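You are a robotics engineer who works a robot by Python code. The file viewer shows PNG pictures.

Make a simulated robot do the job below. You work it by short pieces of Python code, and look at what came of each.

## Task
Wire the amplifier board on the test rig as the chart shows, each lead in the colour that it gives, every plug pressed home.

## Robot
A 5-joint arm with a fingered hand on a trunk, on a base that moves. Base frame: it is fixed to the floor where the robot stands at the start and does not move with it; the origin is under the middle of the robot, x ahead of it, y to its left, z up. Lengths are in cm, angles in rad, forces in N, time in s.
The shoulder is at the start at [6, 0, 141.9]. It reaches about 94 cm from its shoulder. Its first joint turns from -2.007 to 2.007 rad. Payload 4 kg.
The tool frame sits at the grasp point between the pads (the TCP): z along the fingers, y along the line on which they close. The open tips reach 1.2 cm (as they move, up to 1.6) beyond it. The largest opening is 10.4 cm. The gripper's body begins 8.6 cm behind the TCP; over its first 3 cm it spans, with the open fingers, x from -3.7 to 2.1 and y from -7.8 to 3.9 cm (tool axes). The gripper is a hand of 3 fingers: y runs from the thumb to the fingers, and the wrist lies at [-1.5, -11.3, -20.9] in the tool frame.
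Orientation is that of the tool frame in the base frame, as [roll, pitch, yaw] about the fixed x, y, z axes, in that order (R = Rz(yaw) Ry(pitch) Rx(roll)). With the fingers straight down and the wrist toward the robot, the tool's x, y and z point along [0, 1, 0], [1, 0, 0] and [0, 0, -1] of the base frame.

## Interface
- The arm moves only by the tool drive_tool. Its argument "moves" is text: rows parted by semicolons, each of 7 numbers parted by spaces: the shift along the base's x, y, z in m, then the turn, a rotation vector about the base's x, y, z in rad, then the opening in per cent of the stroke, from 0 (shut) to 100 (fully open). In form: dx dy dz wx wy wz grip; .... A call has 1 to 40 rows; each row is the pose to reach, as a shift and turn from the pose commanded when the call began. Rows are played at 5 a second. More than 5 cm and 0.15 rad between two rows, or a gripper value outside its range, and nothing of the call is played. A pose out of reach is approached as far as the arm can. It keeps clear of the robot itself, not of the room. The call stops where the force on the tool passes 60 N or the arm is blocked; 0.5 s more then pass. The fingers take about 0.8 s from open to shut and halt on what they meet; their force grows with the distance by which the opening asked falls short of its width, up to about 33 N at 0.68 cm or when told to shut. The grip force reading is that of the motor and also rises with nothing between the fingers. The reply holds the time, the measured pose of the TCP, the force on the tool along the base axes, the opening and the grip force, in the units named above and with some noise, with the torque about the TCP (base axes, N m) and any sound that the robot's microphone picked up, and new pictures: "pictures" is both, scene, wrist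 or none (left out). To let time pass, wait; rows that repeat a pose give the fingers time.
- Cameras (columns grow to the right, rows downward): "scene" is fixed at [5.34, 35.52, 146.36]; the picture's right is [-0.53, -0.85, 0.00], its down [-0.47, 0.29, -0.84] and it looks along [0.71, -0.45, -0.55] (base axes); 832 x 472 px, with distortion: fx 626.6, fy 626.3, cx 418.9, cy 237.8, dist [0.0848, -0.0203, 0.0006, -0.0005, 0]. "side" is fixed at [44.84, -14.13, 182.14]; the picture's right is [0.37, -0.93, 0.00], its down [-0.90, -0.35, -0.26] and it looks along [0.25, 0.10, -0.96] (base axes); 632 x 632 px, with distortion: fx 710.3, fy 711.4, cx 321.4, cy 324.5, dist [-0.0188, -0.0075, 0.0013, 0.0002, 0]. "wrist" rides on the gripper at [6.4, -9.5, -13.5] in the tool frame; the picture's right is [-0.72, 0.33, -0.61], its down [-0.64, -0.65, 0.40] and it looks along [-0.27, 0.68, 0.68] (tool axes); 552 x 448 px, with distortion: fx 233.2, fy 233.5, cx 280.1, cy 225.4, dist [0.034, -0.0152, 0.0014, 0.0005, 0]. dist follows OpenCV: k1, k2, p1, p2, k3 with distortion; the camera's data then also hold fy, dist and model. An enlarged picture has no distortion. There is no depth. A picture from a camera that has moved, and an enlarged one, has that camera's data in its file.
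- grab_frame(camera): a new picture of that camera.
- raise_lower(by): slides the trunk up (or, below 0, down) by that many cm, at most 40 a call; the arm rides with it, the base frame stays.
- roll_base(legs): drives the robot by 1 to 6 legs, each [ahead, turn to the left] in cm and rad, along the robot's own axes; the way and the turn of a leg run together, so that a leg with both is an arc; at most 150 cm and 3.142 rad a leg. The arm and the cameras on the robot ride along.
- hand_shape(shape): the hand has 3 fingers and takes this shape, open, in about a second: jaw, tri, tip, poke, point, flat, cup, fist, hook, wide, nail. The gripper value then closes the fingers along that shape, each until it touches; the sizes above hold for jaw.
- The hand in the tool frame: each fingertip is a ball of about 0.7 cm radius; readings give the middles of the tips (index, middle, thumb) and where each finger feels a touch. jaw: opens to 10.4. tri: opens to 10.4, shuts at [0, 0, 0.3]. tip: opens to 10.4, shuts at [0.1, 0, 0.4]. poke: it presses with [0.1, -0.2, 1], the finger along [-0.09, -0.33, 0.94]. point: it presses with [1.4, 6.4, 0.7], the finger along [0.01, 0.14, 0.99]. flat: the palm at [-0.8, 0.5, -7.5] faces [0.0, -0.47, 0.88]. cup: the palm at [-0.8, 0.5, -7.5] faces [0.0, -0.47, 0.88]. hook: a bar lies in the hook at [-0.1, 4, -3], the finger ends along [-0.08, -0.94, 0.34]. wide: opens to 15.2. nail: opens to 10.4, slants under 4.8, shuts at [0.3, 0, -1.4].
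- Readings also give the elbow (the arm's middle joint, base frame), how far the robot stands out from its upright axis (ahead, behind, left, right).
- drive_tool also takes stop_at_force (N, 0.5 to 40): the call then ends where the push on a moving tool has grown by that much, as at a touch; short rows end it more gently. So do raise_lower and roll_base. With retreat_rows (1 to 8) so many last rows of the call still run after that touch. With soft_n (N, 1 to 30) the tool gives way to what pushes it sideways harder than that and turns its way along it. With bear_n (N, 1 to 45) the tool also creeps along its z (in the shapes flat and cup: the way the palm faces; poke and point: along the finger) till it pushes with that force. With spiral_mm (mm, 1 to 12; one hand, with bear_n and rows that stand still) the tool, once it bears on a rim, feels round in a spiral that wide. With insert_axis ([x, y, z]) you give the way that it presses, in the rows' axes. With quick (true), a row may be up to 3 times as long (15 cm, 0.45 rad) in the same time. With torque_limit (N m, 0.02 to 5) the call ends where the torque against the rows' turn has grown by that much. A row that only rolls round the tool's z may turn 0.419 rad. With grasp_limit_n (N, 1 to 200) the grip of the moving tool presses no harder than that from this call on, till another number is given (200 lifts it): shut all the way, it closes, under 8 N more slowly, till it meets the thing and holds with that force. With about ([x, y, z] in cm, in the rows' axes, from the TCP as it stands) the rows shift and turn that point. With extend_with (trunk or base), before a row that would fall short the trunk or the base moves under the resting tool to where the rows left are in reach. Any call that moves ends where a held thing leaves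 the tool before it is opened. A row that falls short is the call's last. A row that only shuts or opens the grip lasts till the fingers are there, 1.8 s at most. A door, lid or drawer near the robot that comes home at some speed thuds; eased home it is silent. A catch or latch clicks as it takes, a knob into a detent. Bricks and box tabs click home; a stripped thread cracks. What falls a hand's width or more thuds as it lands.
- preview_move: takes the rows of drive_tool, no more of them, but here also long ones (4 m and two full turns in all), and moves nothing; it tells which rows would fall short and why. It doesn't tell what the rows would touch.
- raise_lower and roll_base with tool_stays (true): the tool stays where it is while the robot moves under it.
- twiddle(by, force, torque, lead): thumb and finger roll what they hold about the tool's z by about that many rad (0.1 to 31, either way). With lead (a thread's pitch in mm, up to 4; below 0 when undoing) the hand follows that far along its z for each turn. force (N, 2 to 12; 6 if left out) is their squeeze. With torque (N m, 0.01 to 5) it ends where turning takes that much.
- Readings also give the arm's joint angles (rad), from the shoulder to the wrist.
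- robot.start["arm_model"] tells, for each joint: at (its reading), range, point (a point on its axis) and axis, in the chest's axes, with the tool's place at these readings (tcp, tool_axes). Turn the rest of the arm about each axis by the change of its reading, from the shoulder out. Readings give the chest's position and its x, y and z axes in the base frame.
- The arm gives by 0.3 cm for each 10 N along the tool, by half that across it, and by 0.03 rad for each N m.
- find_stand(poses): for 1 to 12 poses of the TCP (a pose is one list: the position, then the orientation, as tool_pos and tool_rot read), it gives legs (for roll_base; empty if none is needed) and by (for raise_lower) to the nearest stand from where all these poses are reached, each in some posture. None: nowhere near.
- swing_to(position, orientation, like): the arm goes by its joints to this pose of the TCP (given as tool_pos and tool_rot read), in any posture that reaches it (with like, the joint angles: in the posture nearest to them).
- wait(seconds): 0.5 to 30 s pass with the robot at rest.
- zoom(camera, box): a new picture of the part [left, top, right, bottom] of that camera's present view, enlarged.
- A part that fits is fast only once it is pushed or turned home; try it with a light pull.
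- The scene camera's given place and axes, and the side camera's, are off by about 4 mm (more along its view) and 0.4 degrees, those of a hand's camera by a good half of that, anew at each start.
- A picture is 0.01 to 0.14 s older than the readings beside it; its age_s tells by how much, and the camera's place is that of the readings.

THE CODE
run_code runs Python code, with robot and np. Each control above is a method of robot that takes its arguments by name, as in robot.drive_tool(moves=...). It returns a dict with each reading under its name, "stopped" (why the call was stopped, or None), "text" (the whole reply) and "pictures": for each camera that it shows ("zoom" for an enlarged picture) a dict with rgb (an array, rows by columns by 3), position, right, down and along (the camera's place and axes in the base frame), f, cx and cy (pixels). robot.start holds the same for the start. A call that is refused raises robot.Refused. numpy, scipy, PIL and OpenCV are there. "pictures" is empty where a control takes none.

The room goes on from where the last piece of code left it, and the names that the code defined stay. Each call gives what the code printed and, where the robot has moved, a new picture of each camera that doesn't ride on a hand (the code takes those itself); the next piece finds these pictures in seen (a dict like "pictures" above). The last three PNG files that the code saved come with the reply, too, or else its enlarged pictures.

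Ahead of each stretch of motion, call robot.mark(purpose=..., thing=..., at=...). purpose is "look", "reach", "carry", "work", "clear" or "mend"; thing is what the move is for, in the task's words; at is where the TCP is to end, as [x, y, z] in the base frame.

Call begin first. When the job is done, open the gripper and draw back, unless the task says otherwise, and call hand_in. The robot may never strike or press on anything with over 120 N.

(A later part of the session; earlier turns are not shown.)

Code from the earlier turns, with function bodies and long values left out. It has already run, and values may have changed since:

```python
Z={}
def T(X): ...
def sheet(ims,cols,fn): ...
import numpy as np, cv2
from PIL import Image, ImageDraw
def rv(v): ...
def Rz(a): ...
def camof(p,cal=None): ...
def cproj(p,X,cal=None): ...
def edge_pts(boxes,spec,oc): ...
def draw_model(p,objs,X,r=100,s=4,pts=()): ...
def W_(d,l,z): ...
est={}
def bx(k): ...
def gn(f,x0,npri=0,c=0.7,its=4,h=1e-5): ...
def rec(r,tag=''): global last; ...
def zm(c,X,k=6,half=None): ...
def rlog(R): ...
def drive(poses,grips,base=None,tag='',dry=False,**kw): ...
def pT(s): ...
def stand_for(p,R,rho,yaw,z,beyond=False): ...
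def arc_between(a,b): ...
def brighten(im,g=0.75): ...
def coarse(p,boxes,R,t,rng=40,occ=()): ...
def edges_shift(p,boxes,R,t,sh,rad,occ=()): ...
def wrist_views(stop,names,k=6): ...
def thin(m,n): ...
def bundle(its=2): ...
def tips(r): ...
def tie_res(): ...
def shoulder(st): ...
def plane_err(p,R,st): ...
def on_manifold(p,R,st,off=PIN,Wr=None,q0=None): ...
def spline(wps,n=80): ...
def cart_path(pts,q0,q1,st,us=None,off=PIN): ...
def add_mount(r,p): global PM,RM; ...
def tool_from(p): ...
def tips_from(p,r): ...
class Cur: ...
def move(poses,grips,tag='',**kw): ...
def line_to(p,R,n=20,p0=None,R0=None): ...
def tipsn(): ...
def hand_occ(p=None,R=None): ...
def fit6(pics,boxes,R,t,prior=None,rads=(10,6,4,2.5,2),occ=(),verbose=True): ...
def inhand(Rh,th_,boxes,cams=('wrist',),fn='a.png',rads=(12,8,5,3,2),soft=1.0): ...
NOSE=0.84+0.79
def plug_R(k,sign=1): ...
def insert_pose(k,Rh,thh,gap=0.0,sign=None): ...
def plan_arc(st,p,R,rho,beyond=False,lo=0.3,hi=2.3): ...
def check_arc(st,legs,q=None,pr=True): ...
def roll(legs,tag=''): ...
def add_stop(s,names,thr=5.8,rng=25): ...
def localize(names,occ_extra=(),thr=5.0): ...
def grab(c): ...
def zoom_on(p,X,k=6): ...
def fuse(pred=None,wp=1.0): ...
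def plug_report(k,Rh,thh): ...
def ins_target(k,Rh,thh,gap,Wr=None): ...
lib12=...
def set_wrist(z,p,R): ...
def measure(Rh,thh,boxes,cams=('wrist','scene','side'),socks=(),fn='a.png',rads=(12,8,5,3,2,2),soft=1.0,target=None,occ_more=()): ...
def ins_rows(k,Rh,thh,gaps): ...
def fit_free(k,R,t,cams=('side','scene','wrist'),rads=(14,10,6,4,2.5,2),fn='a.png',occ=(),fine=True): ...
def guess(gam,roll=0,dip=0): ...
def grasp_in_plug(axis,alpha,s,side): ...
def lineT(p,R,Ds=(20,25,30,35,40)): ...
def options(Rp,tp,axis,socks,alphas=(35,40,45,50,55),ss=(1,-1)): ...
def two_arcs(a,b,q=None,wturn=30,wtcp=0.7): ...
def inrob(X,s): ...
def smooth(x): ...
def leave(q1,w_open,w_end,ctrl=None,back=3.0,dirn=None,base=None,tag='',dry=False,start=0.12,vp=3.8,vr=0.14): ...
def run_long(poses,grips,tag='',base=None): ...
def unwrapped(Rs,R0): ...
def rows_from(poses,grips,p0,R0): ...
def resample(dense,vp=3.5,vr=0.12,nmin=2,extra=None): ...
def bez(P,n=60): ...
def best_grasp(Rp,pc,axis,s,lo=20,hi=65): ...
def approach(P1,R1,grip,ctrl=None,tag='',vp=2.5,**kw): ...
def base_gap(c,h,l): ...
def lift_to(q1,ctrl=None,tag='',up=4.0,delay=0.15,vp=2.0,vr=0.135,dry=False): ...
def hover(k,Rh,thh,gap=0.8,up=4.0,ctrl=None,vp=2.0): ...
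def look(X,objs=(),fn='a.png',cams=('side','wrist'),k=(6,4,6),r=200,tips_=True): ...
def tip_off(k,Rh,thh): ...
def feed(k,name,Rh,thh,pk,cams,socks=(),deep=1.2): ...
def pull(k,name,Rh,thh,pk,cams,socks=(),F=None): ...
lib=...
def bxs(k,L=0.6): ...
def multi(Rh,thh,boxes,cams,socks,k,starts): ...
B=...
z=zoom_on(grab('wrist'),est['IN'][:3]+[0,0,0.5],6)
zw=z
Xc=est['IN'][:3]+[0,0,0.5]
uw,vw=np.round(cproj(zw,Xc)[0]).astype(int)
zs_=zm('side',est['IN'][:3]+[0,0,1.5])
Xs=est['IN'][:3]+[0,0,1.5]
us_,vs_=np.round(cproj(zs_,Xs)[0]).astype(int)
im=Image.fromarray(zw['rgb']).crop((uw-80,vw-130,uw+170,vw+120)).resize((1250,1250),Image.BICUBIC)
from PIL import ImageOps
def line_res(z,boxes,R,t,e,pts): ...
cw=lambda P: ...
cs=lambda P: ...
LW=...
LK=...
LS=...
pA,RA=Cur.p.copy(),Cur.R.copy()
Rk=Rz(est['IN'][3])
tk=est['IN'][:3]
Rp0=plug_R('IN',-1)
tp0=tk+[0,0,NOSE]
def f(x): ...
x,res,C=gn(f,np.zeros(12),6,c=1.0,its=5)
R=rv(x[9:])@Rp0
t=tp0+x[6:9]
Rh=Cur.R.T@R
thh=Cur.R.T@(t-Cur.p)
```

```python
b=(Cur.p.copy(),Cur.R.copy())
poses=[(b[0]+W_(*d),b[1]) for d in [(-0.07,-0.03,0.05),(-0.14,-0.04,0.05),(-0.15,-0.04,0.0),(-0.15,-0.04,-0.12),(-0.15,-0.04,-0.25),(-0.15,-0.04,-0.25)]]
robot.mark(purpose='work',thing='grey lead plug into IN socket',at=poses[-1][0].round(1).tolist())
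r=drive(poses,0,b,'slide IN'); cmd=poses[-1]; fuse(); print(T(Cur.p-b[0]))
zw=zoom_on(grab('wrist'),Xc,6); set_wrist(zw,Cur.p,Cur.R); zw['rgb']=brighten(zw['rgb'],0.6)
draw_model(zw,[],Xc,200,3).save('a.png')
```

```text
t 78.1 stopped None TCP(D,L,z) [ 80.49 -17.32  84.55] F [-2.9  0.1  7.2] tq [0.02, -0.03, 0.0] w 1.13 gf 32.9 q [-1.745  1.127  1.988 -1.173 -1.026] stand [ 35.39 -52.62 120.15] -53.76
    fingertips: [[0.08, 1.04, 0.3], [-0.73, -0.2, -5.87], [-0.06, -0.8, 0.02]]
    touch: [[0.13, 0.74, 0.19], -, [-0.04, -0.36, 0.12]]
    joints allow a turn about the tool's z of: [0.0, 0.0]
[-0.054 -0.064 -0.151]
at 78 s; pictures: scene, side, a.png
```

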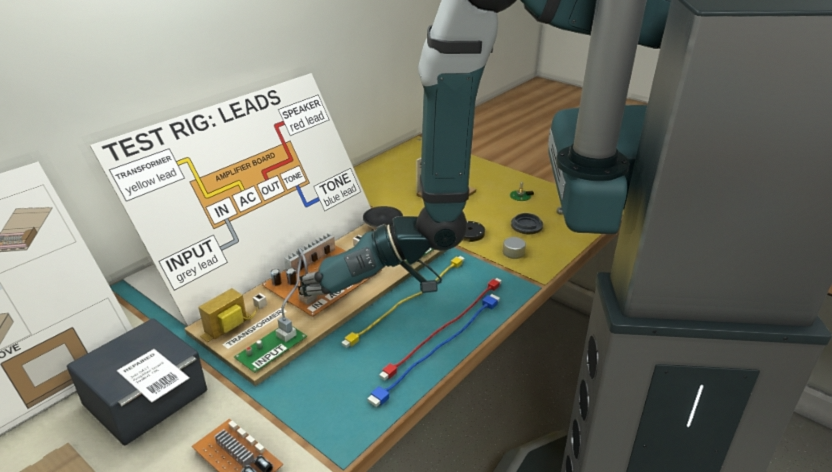

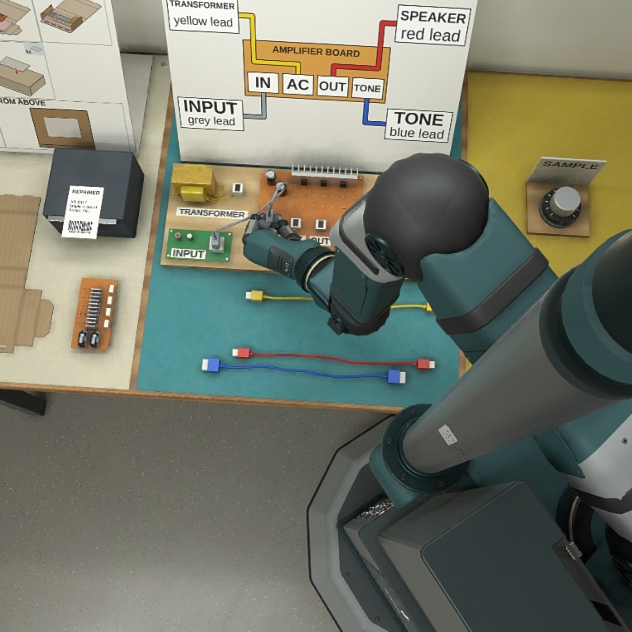

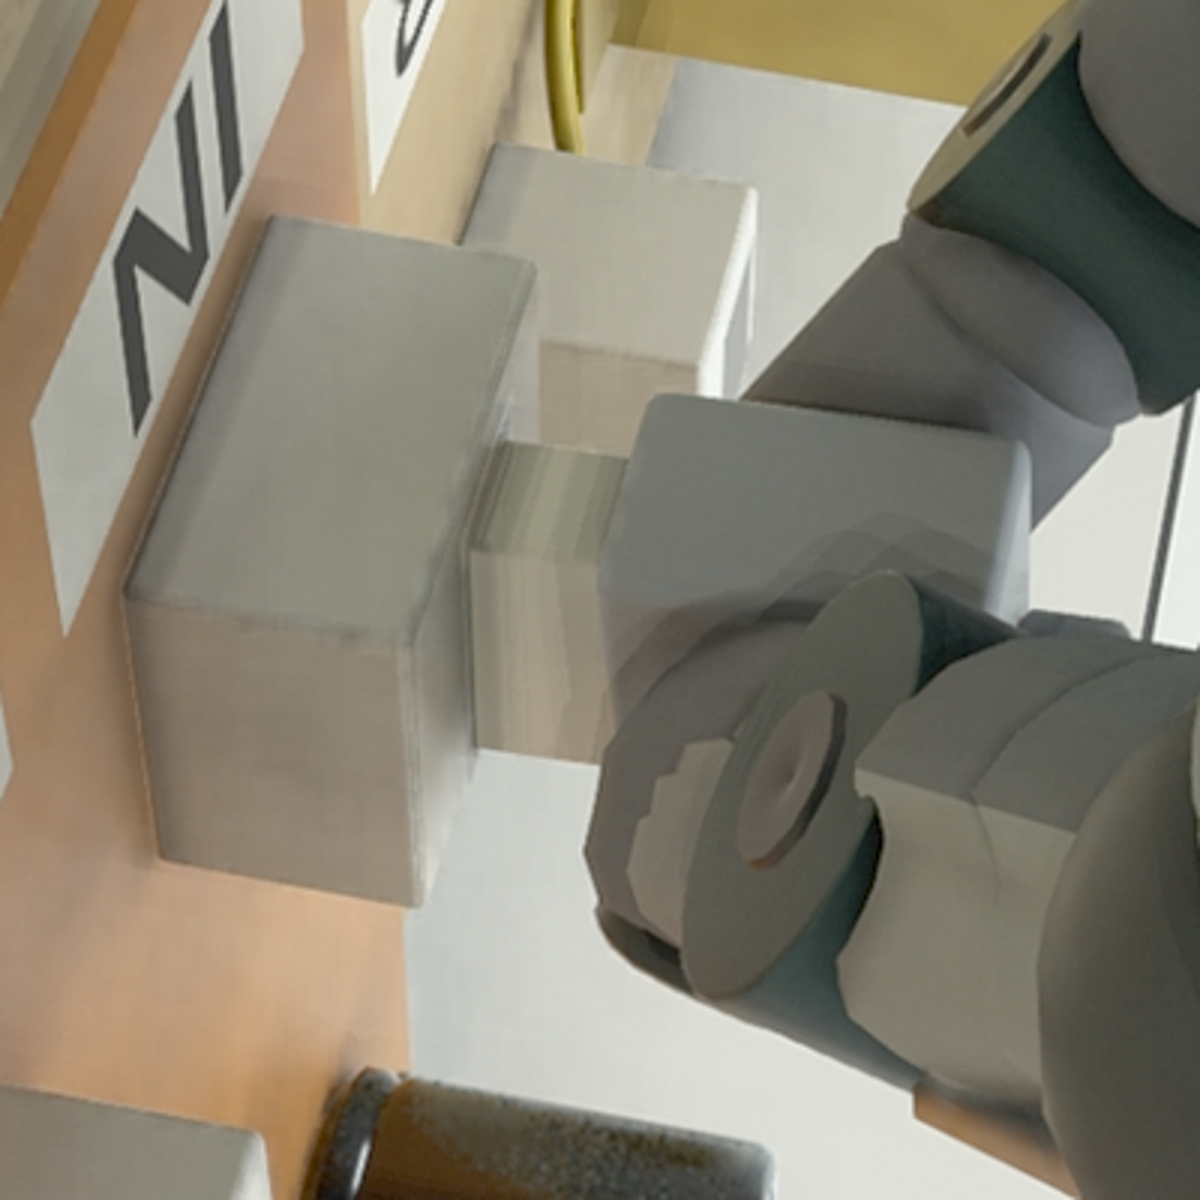

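```python
lib=lib.replace("o,_=camof(p); oc=R.T@(o-t); spec=make_spec(boxes,oc)\n    P=edge_pts(boxes,spec,oc); W=P@R.T+t",
"o,_=camof(p); oc=R.T@(o-t); spec=make_spec(boxes,oc,0.08)\n    wl=WL.get(p['cam']) if boxes[0][3]=='body' else None\n    if wl is not None: spec=[s for s in spec if s[:4] in wl and wl[s[:4]][0]<=s[4]<=wl[s[:4]][1]]; occ=()\n    P=edge_pts(boxes,spec,oc); W=P@R.T+t"); WL={}; exec(lib)
def hand_occ(p=None,R=None):
    p=Cur.p if p is None else p; R=Cur.R if R is None else R
    i,m,t=[np.array(x) for x in last['fingertips']]
    L=[(i,0.72),(t,0.84),(t+[0,-0.25,-0.8],0.8),(t+[0,-0.45,-1.6],0.95),(t+[0,-0.7,-2.6],0.9),(t+[0,-1.0,-3.7],1.0),(t+[0,-1.3,-4.8],1.2),
       (i+[0.1,0.7,-0.7],0.72),(i+[0.25,1.4,-1.5],0.85),(i+[0.4,1.8,-2.6],0.8),(i+[0.5,2.2,-3.8],0.9)]
    dip=np.array([-0.9,-0.35,m[2]+2.6]); pip=np.array([-0.9,2.5,-2.3])
    L+=[(m+(dip-m)*u,0.8) for u in (0,.33,.66)]+[(dip,1.0),(pip,1.0)]+[(dip+(pip-dip)*u,0.8) for u in (.33,.66)]
    return [(p+R@c,r) for c,r in L]
A=(-1,1)
WL_IN={'wrist':{(0,0,1,1):A,(0,2,1,1):A,(0,1,-1,1):(0.05,1),(0,1,1,-1):(-0.2,1),(1,0,1,1):(-0.5,0.8),(1,0,1,-1):(-0.5,0.8),(1,0,-1,-1):(-0.5,0.8),(1,2,1,1):A,(1,1,-1,1):A},
       'side':{(0,2,-1,-1):A,(0,1,1,-1):(-1,0.8),(0,1,-1,-1):A,(0,2,-1,1):(-1,0.3)}}
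b=cmd
poses=[(b[0]+W_(*d),b[1]) for d in [(0,0,0.3),(-0.04,0,0.55),(-0.08,0,0.7),(-0.08,0,0.7)]]
robot.mark(purpose='mend',thing='grey lead plug at IN socket',at=poses[-1][0].round(1).tolist())
r=drive(poses,0,b,'lift IN'); cmd=poses[-1]; fuse()
WL=WL_IN
Rh,thh=measure(Rh,thh,bx('gL'),cams=('wrist','side'),socks=['IN','AC','TR'],target='IN',rads=(12,8,5,3,2,2),fn=None)
zs=look(Xc,[(bx('gL'),Cur.R@Rh,Cur.p+Cur.R@thh),(bx('IN'),Rz(est['IN'][3]),est['IN'][:3])],tips_=False,k=(6,6,6))
```

```text
t 79.0 stopped None TCP(D,L,z) [ 80.48 -17.28  84.88] F [ 0.  -0.5 -0.2] tq [-0.03, -0.01, 0.0] w 1.08 gf 32.9 q [-1.745  1.114  1.997 -1.164 -1.026] stand [ 35.44 -52.56 120.15] -53.72
    fingertips: [[0.08, 1.04, 0.3], [-0.73, -0.2, -5.87], [0.08, -0.76, 0.18]]
    touch: [[0.05, 0.72, 0.22], -, [0.0, -0.45, 0.19]]
    joints allow a turn about the tool's z of: [0.0, 0.0]
   fit n [('wrist', 94), ('side', 68)] ['AC'] px 0.28 tool moved [-0.08 -0.    0.  ] in hand [0.07 0.19 0.53] turned [ 0.3 -2.1 17. ] pinch in plug [-0.17  0.23 -0.04]
   tip minus socket (D,L,z) [0.05 0.49 0.08] turn off (about D,L,z) deg [13.1 -1.5 -9.4]
at 79 s; pictures: scene, side, a.png
```

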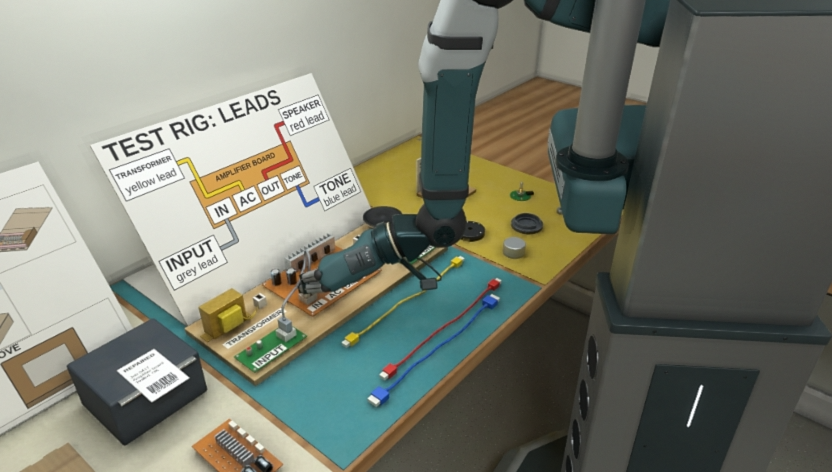

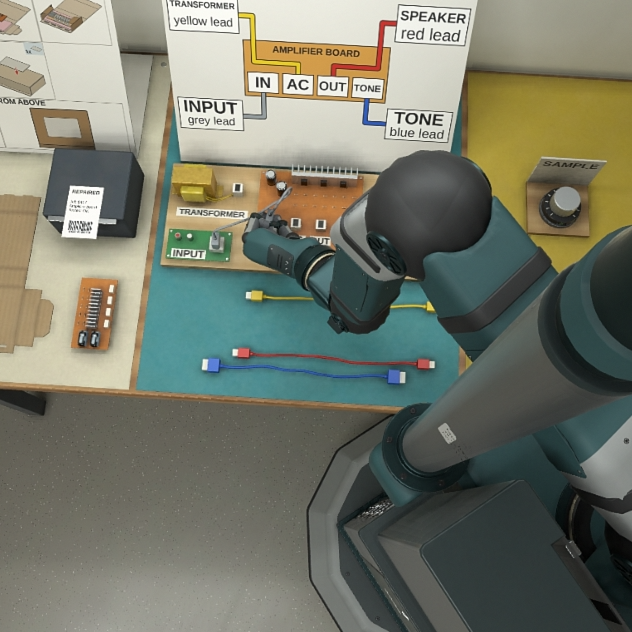

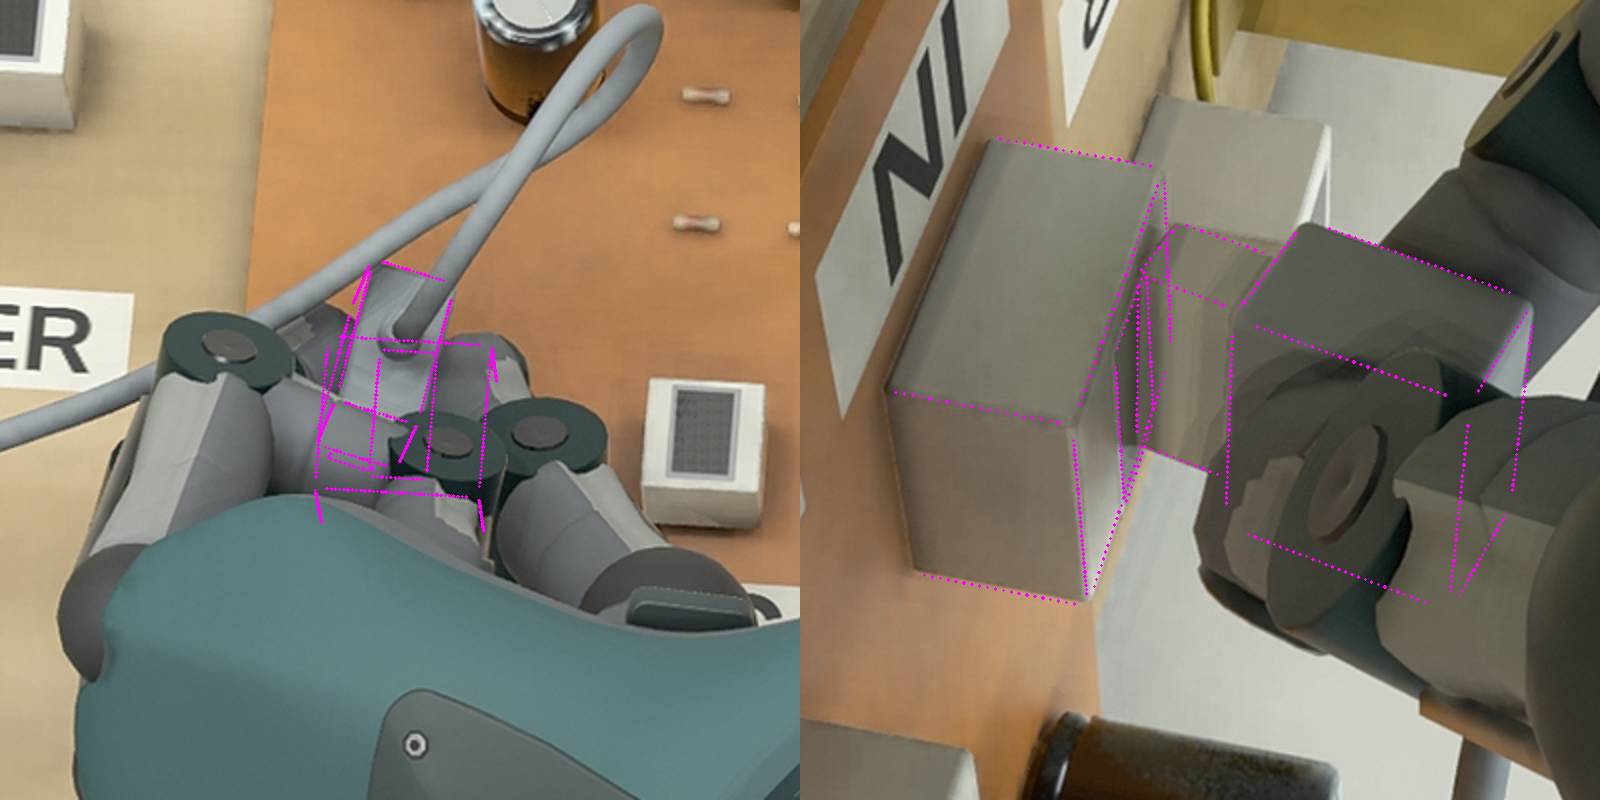

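```python
b=cmd
poses=[(b[0]+W_(*d),b[1]) for d in [(0,0,0.2),(0,0,0.35),(0,0,0.35),(0,0,0.35)]]
robot.mark(purpose='mend',thing='grey lead plug at IN socket',at=poses[-1][0].round(1).tolist())
r=drive(poses,0,b,'ease IN',grasp_limit_n=14); cmd=poses[-1]; fuse()
Rh,thh=measure(Rh,thh,bx('gL'),cams=('wrist','side'),socks=['IN','AC','TR'],target='IN',rads=(20,14,10,6,4,3,2,2),fn=None,soft=2)
zs=look(Xc,[(bx('gL'),Cur.R@Rh,Cur.p+Cur.R@thh),(bx('IN'),Rz(est['IN'][3]),est['IN'][:3])],tips_=False,k=(6,6,6))
```

```text
t 80.5 stopped None TCP(D,L,z) [ 80.43 -17.36  85.43] F [-0.4 -1.1 -0.5] tq [-0.03, 0.04, 0.03] w 0.79 gf 14.6 q [-1.745  1.103  2.004 -1.161 -1.026] stand [ 35.39 -52.67 120.3 ] -53.71
    mean force: [-0.77, 0.24, -0.09]
    fingertips: [[0.07, 0.96, 0.27], [-0.73, -0.2, -5.87], [-0.06, -0.97, 0.21]]
    touch: [[0.15, 0.59, 0.29], -, [0.01, -0.53, 0.23]]
    joints allow a turn about the tool's z of: [0.0, 0.0]
   fit n [('wrist', 103), ('side', 69)] ['AC', 'TR'] px 0.2 tool moved [-0.01  0.04 -0.09] in hand [-0.03  0.03  0.55] turned [ -1.1   0.9 -11.1] pinch in plug [-0.16  0.27 -0.02]
   tip minus socket (D,L,z) [0.13 0.11 0.42] turn off (about D,L,z) deg [ 5.  -1.7 -1.6]
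at 81 s; pictures: scene, side, a.png
```

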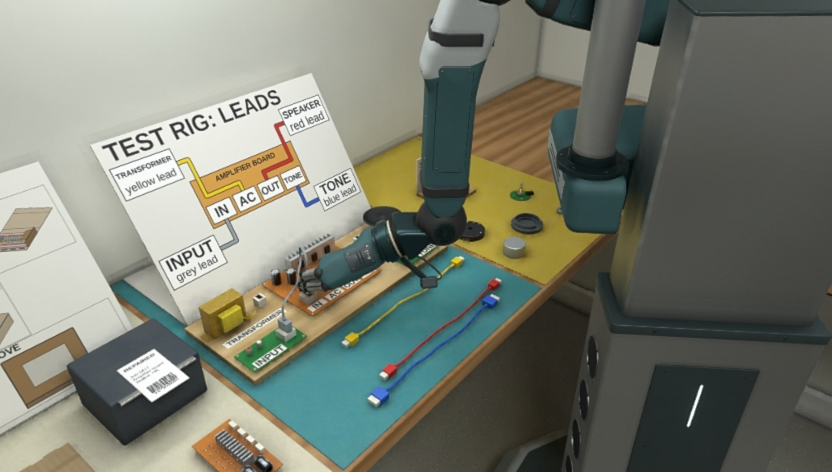

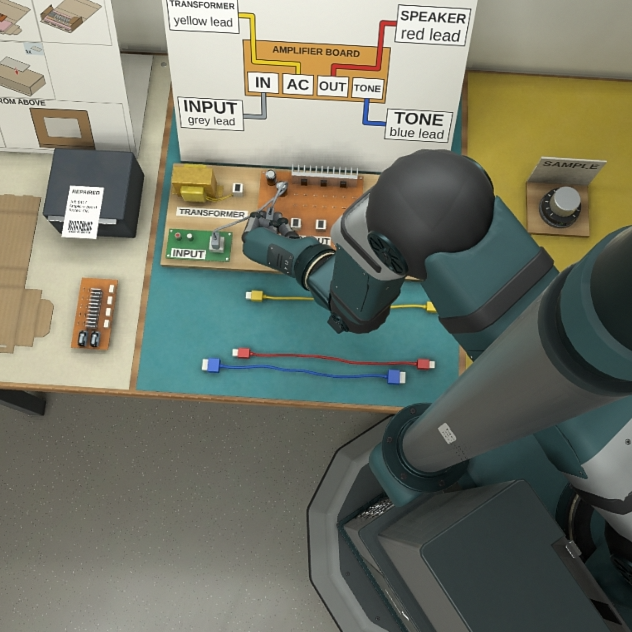

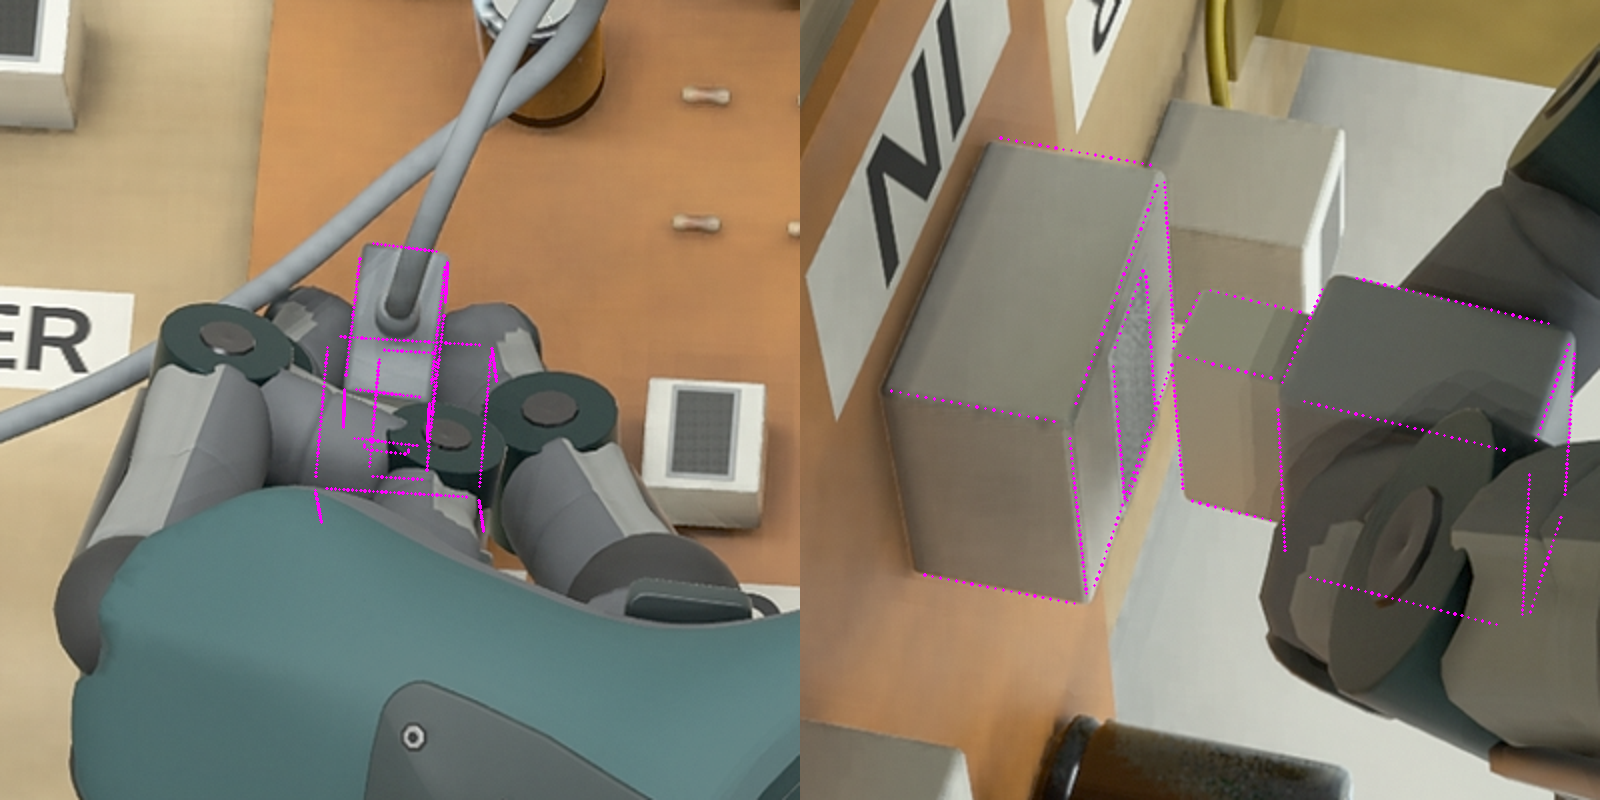

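```python
lib12=lib12.replace("if coarse(z,bx(k),Rz(est[k][3]),est[k][:3],14,occ0)[1]>5.3]","if k==target or coarse(z,bx(k),Rz(est[k][3]),est[k][:3],14,occ0)[1]>5.3]").replace("occ0=hand_occ(p,R)+[(p+R@thh,1.2)]","occ0=hand_occ(p,R)+[(p+R@thh,1.0),(p+R@(thh+Rh[:,0]*1.25),0.55)]"); exec(lib12)
Rh,thh=measure(Rh,thh,bx('gL'),cams=('wrist','side'),socks=['IN','AC','TR'],target='IN',rads=(8,6,4,3,2,2),fn=None)
tg=ins_rows('IN',Rh,thh,[0.2])[0]
poses=[(Cur.p+(tg[0]-Cur.p)*u,rv(u*rlog(tg[1]@Cur.R.T))@Cur.R) for u in (0.4,0.8,1,1)]
robot.mark(purpose='mend',thing='grey lead plug at IN socket',at=poses[-1][0].round(1).tolist())
r=move(poses,0,'centre IN')
Rh,thh=measure(Rh,thh,bx('gL'),cams=('wrist','side'),socks=['IN','AC','TR'],target='IN',rads=(10,6,4,3,2,2),fn=None)
zs=look(Xc,[(bx('gL'),Cur.R@Rh,Cur.p+Cur.R@thh),(bx('IN'),Rz(est['IN'][3]),est['IN'][:3])],tips_=False,k=(6,6,6))
```

```text
fit n [('wrist', 101), ('side', 69)] ['IN', 'AC', 'TR'] px 0.23 tool moved [-0.01 -0.    0.  ] in hand [-0.03  0.03  0.55] turned [-0.   0.1 -0.1] pinch in plug [-0.16  0.27 -0.02]
   tip minus socket (D,L,z) [0.12 0.11 0.42] turn off (about D,L,z) deg [ 4.9 -1.7 -1.6]
   left over deg [-0.1 -0.1 -0.3]
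t 81.8 stopped None TCP(D,L,z) [ 80.58 -17.21  85.2 ] F [-0.5 -0.4  0.3] tq [-0.03, -0.01, 0.0] w 0.7 gf 14.4 q [-1.749  1.066  2.    -1.04  -1.073] stand [ 35.49 -52.51 120.19] -53.83
    fingertips: [[0.07, 0.96, 0.27], [-0.73, -0.2, -5.87], [0.04, -0.96, 0.29]]
    touch: [[0.07, 0.61, 0.31], -, [0.04, -0.51, 0.25]]
    joints allow a turn about the tool's z of: [0.0, 0.0]
    off aim [0.16 0.01 0.03] [-0.07 -0.14 -0.02]
   fit n [('wrist', 99), ('side', 69)] ['IN', 'AC', 'TR'] px 0.24 tool moved [-0.12  0.01  0.08] in hand [-0.04  0.02  0.59] turned [-0.5  0.2 -0.2] pinch in plug [-0.11  0.31  0.  ]
   tip minus socket (D,L,z) [0.07 0.01 0.29] turn off (about D,L,z) deg [-0.1 -0.1  0.2]
at 82 s; pictures: scene, side, a.png
```

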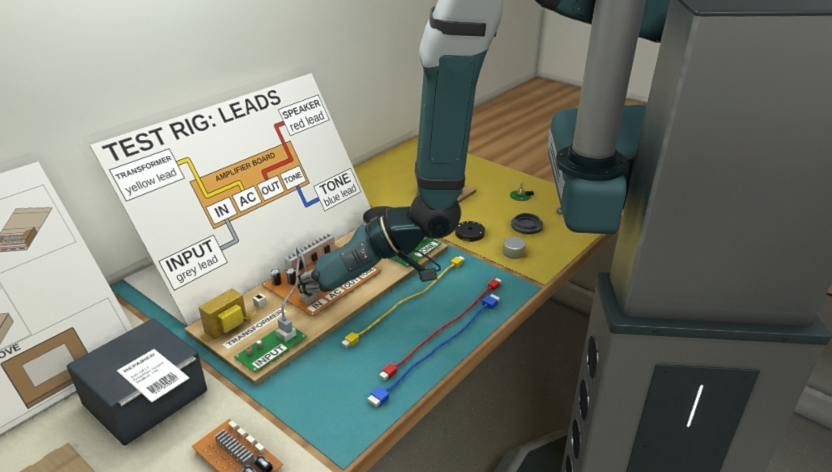

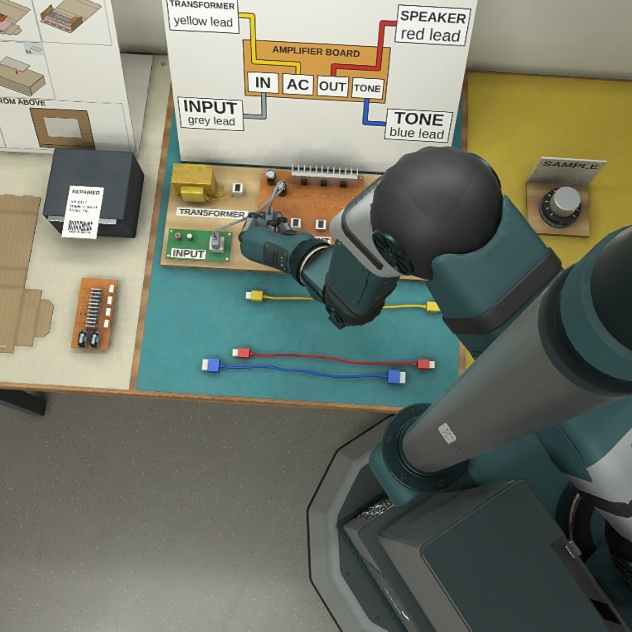

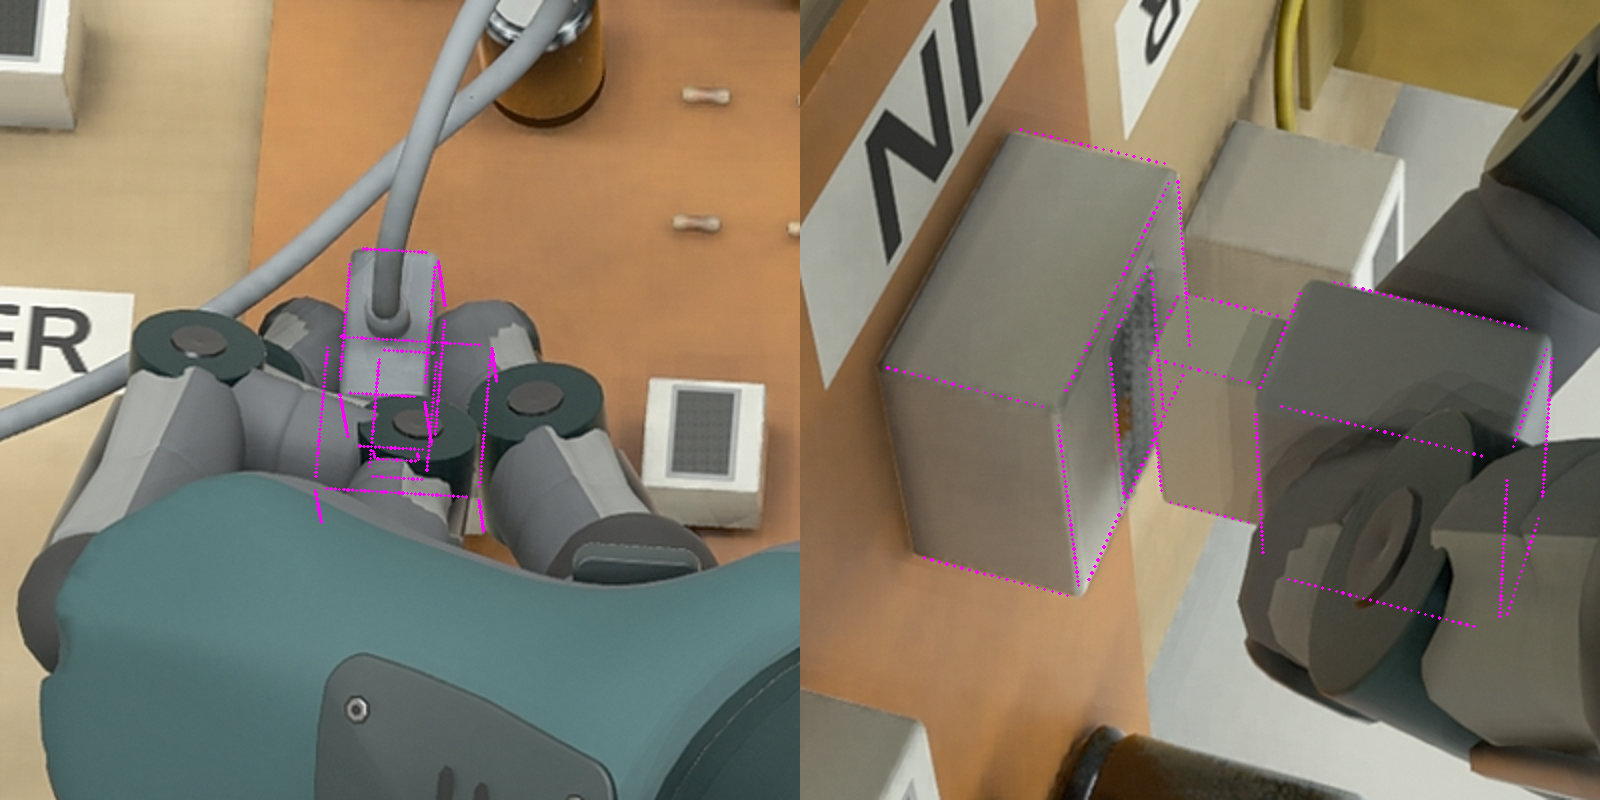

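```python
def nudge(k,Rh,thh,gap):
    o=tip_off(k,Rh,thh); d=W_(-o[0],-o[1],gap-o[2])
    return move([(Cur.p+d*np.array([1,1,u]),Cur.R) for u in (0.5,1,1)],0,'nudge '+k)
robot.mark(purpose='work',thing='grey lead plug into IN socket',at=(Cur.p-[0,0,1]).round(1).tolist())
r=nudge('IN',Rh,thh,0.12)
Rh,thh=measure(Rh,thh,bx('gL'),cams=('wrist','side'),socks=['IN','AC','TR'],target='IN',rads=(8,6,4,3,2,2),fn=None)
o=tip_off('IN',Rh,thh)
if abs(o[0])<0.05 and abs(o[1])<0.05:
    d=W_(-o[0],-o[1],0)*0.7
    r=move([(Cur.p+d+[0,0,-z],Cur.R) for z in (0.1,0.22,0.35,0.5,0.65,0.8)],0,'in IN 3',stop_at_force=5)
    Rh,thh=measure(Rh,thh,bxs('gL',0.5),cams=('wrist','side'),socks=['AC','TR'],target='IN',rads=(8,6,4,3,2,2),fn=None)
zs=look(Xc,[(bxs('gL'),Cur.R@Rh,Cur.p+Cur.R@thh)],tips_=False,k=(6,6,6))
```

```text
t 82.4 stopped None TCP(D,L,z) [ 80.5  -17.2   84.96] F [ 0.8  0.7 -0.2] tq [0.01, 0.0, 0.0] w 0.7 gf 14.0 q [-1.751  1.07   2.    -1.045 -1.072] stand [ 35.55 -52.56 120.08] -53.81
    fingertips: [[0.07, 0.96, 0.27], [-0.73, -0.2, -5.87], [0.04, -0.96, 0.29]]
    touch: [[0.05, 0.72, 0.3], -, [0.03, -0.55, 0.26]]
    joints allow a turn about the tool's z of: [0.0, 0.0]
    off aim [ 0.04  0.   -0.05] [-0.05 -0.07  0.08]
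   fit n [('wrist', 98), ('side', 69)] ['IN', 'AC', 'TR'] px 0.29 tool moved [-0.08 -0.01  0.01] in hand [-0.05  0.05  0.61] turned [-0.   0.4 -1.3] pinch in plug [-0.12  0.33 -0.02]
   tip minus socket (D,L,z) [-0.03 -0.01  0.08] turn off (about D,L,z) deg [-1.1  0.2  1.1]
t 84.1 stopped stopped in row 6: the force on the tool changed by as much as was asked; the commanded pose now lies on the row's line, as far along as the tool got TCP(D,L,z) [ 80.35 -17.24  84.75] F [-0.4 -0.4  3.3] tq [0.0, 0.01, -0.01] w 0.77 gf 14.6 q [-1.751  1.08   1.993 -1.047 -1.072] stand [ 35.4  -52.6  120.23] -53.81
    fingertips: [[0.07, 0.96, 0.27], [-0.73, -0.2, -5.87], [-0.01, -1.04, 0.19]]
    touch: [[0.11, 0.54, 0.39], -, [0.02, -0.56, 0.33]]
    joints allow a turn about the tool's z of: [0.0, 0.0]
    stopped in row 6: the force on the tool changed by as much as was asked; the commanded pose now lies on the row's line, as far along as the tool got
    off aim [ 0.02 -0.06  0.59] [ 0.02 -0.04  0.06]
   fit n [('wrist', 69), ('side', 69)] ['AC', 'TR'] px 0.24 tool moved [ 0.    0.08 -0.06] in hand [-0.07  0.02  0.55] turned [ 0.1 -1.6 -0.1] pinch in plug [-0.12  0.31 -0.04]
   tip minus socket (D,L,z) [ 0.02 -0.01 -0.14] turn off (about D,L,z) deg [-1.2 -1.4  1. ]
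at 84 s; pictures: scene, side, a.png
```

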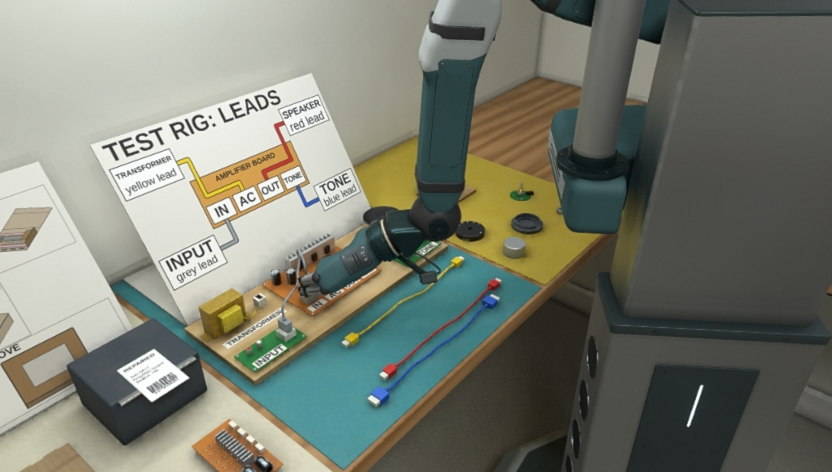

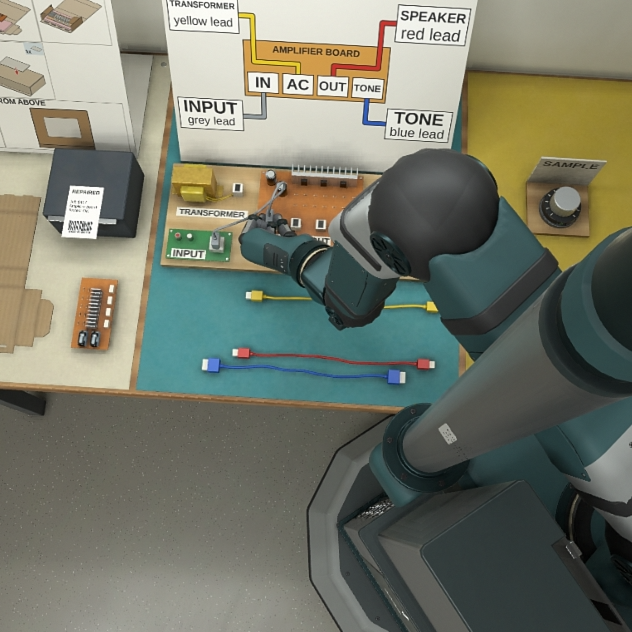

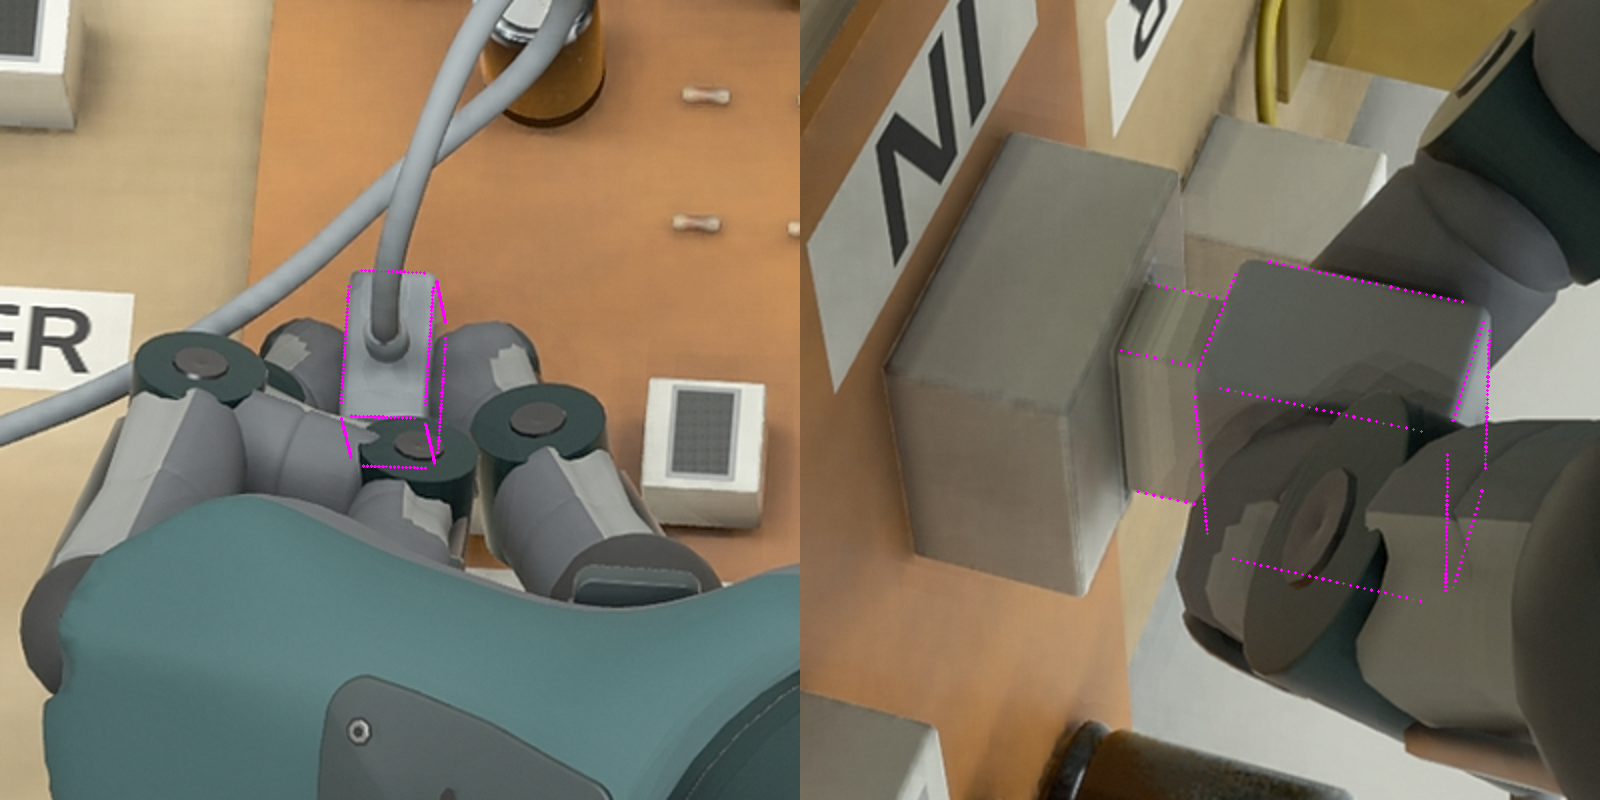

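```python
b=(Cur.p.copy(),Cur.R.copy())
poses=[(b[0]+[0,0,-d],b[1]) for d in (0.15,0.3,0.45,0.6,0.75,0.9,1.05,1.2,1.2,1.2)]
robot.mark(purpose='work',thing='grey lead plug into IN socket',at=(Cur.p+[0,0,-0.55]).round(1).tolist())
r=drive(poses,0,b,'press IN',stop_at_force=16,grasp_limit_n=20); fuse()
Rh,thh=measure(Rh,thh,bx('gL')[:1],cams=('wrist','side'),socks=['AC','TR'],target='IN',rads=(12,8,6,4,3,2,2),fn=None)
zs=look(Xc,[(bx('gL')[:1],Cur.R@Rh,Cur.p+Cur.R@thh)],tips_=False,k=(6,6,6))
```

```text
t 86.3 stopped None TCP(D,L,z) [ 80.42 -17.16  83.92] F [ 0.2 -1.1 13.3] tq [0.03, -0.05, 0.03] w 0.74 gf 20.3 q [-1.751  1.108  1.976 -1.066 -1.072] stand [ 35.47 -52.61 120.2 ] -53.74
    mean force: [-0.24, -0.56, 14.13]
    fingertips: [[0.11, 1.17, 0.43], [-0.73, -0.2, -5.87], [-0.13, -0.77, 0.15]]
    touch: [[0.02, 0.71, 0.28], -, [-0.16, -0.38, 0.25]]
    joints allow a turn about the tool's z of: [0.0, 0.0]
    heard: snap
   fit n [('wrist', 58), ('side', 69)] ['AC'] px 0.23 tool moved [-0.08 -0.   -0.01] in hand [-0.22  0.19  0.57] turned [ 2.  -1.1 -1.6] pinch in plug [-0.02  0.35  0.04]
   tip minus socket (D,L,z) [ 0.07  0.06 -0.79] turn off (about D,L,z) deg [-3.4 -2.8  0.3]
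at 86 s; pictures: scene, side, a.png
```

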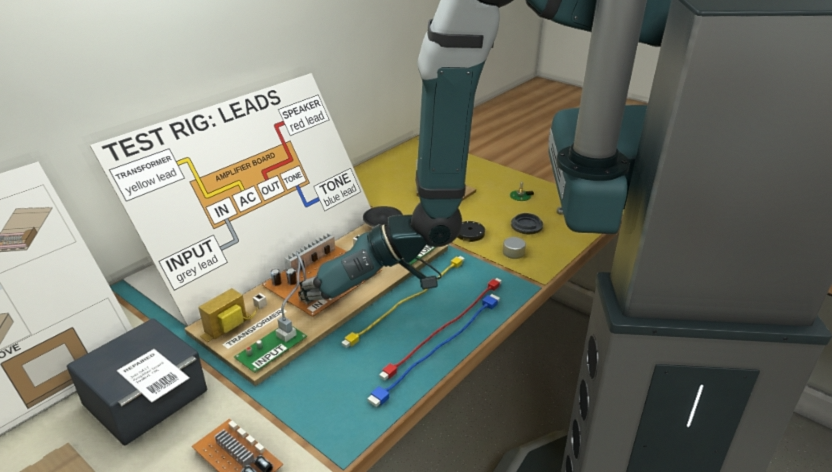

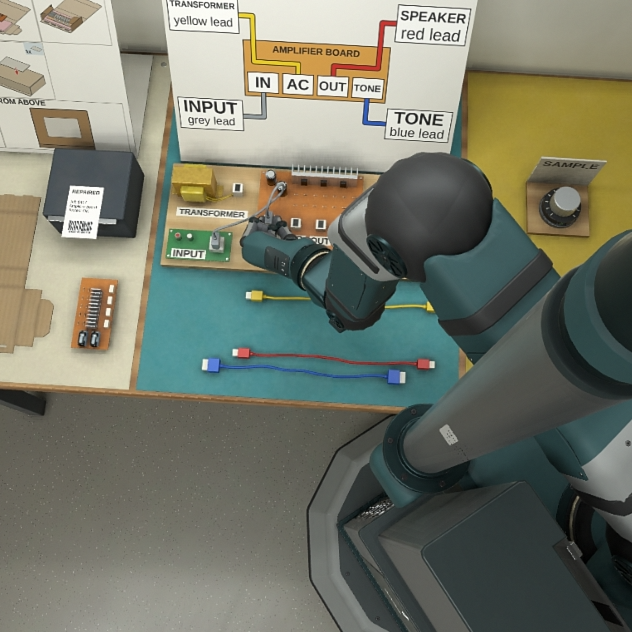

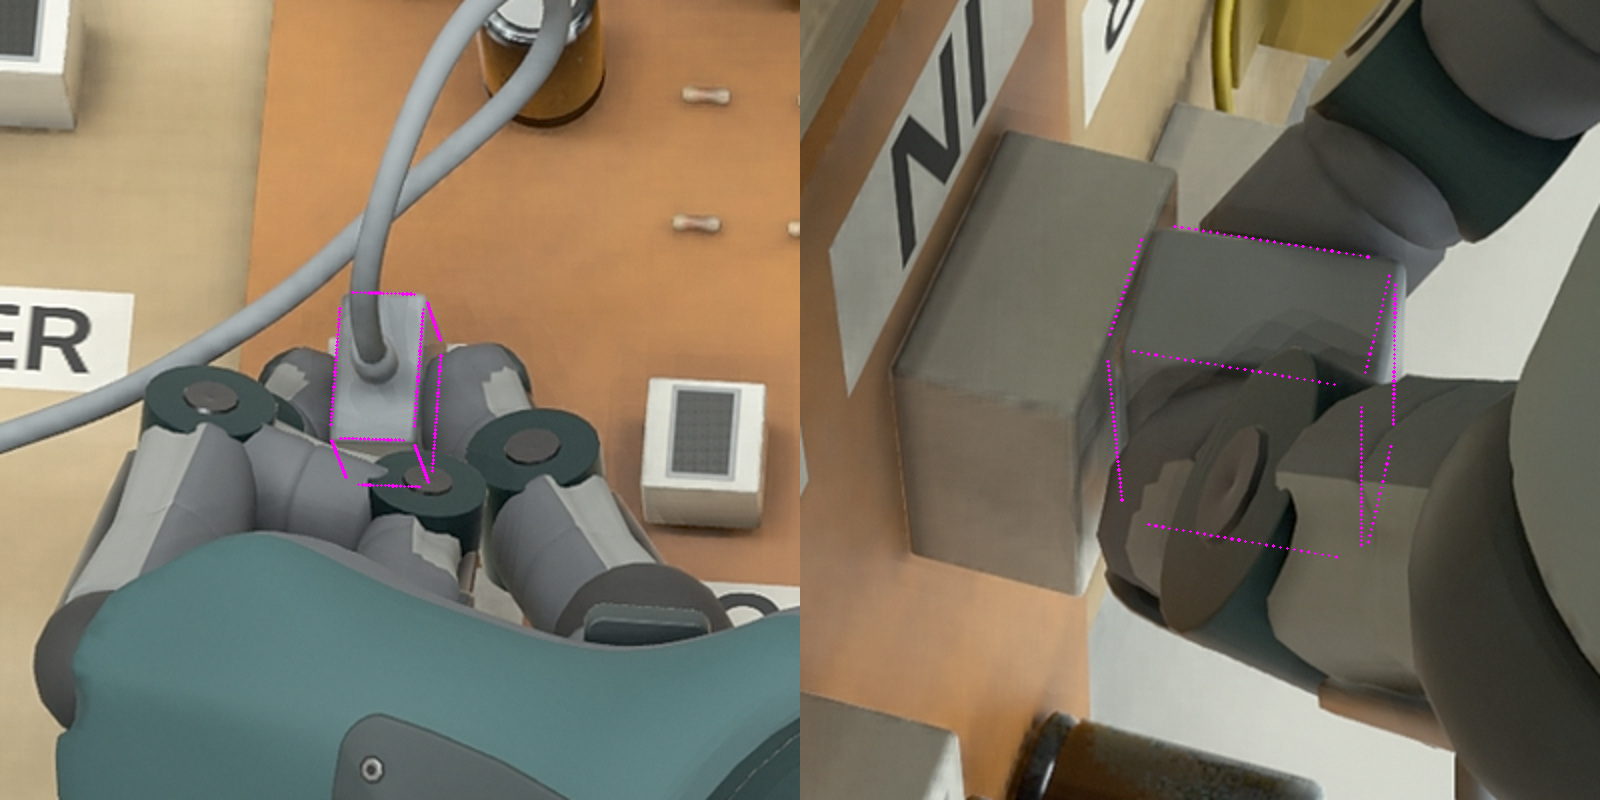

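```python
robot.mark(purpose='work',thing='grey lead plug in IN socket',at=Cur.p.round(1).tolist())
b=(Cur.p,Cur.R); r=drive([(b[0]+[0,0,x],b[1]) for x in (0.4,0.75,0.95,0.95,0.95)],0,b,'pull IN'); fuse()
Xf=Cur.p+Cur.R@np.array([-0.5,1.5,-2.5])
za=zm('side',Xf); zb=zm('scene',Xf); za['rgb']=brighten(za['rgb']); zb['rgb']=brighten(zb['rgb'])
sheet([draw_model(za,[],Xf,200,2),draw_model(zb,[],Xf,200,2)],2,'a.png')
zs=look(Xc,[],fn='b.png',cams=('wrist',),tips_=False,k=(6,6,6))
# rig's front edge
zz=Z['sd_yL']; zc=Z['sc_yL']
for Dd in (72.6,73.0,73.4): print(Dd,cproj(zz,W_(Dd,-16,81.5)).round(0),cproj(zz,W_(Dd,-16,80.07)).round(0))
sheet([draw_model(zz,[],W_(72.5,-16,81),100,4,[(W_(Dd,-16+i,z),0) for i,Dd in enumerate((72.6,73.0,73.4)) for z in (80.07,81.5)]),draw_model(zc,[],W_(72.5,-16,81),100,4,[(W_(Dd,-16+i,z),0) for i,Dd in enumerate((72.6,73.0,73.4)) for z in (80.07,81.5)])],2,'c.png')
```

```text
t 87.4 stopped None TCP(D,L,z) [ 80.31 -17.29  84.08] F [ 2.7 -0.1 -0.5] tq [-0.03, 0.0, 0.0] w 0.68 gf 19.8 q [-1.751  1.093  1.986 -1.052 -1.073] stand [ 35.4  -52.61 120.03] -53.81
    mean force: [2.52, 0.52, -0.47]
    fingertips: [[0.14, 1.04, 0.41], [-0.73, -0.2, -5.87], [0.07, -0.91, 0.14]]
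    touch: [[0.13, 0.68, 0.3], -, [0.09, -0.37, 0.39]]
    joints allow a turn about the tool's z of: [0.0, 0.0]
72.6 [[329. 192.]] [[334. 210.]]
73.0 [[331. 176.]] [[335. 195.]]
73.4 [[332. 161.]] [[337. 180.]]
at 87 s; pictures: scene, side, a.png, b.png, c.png
```

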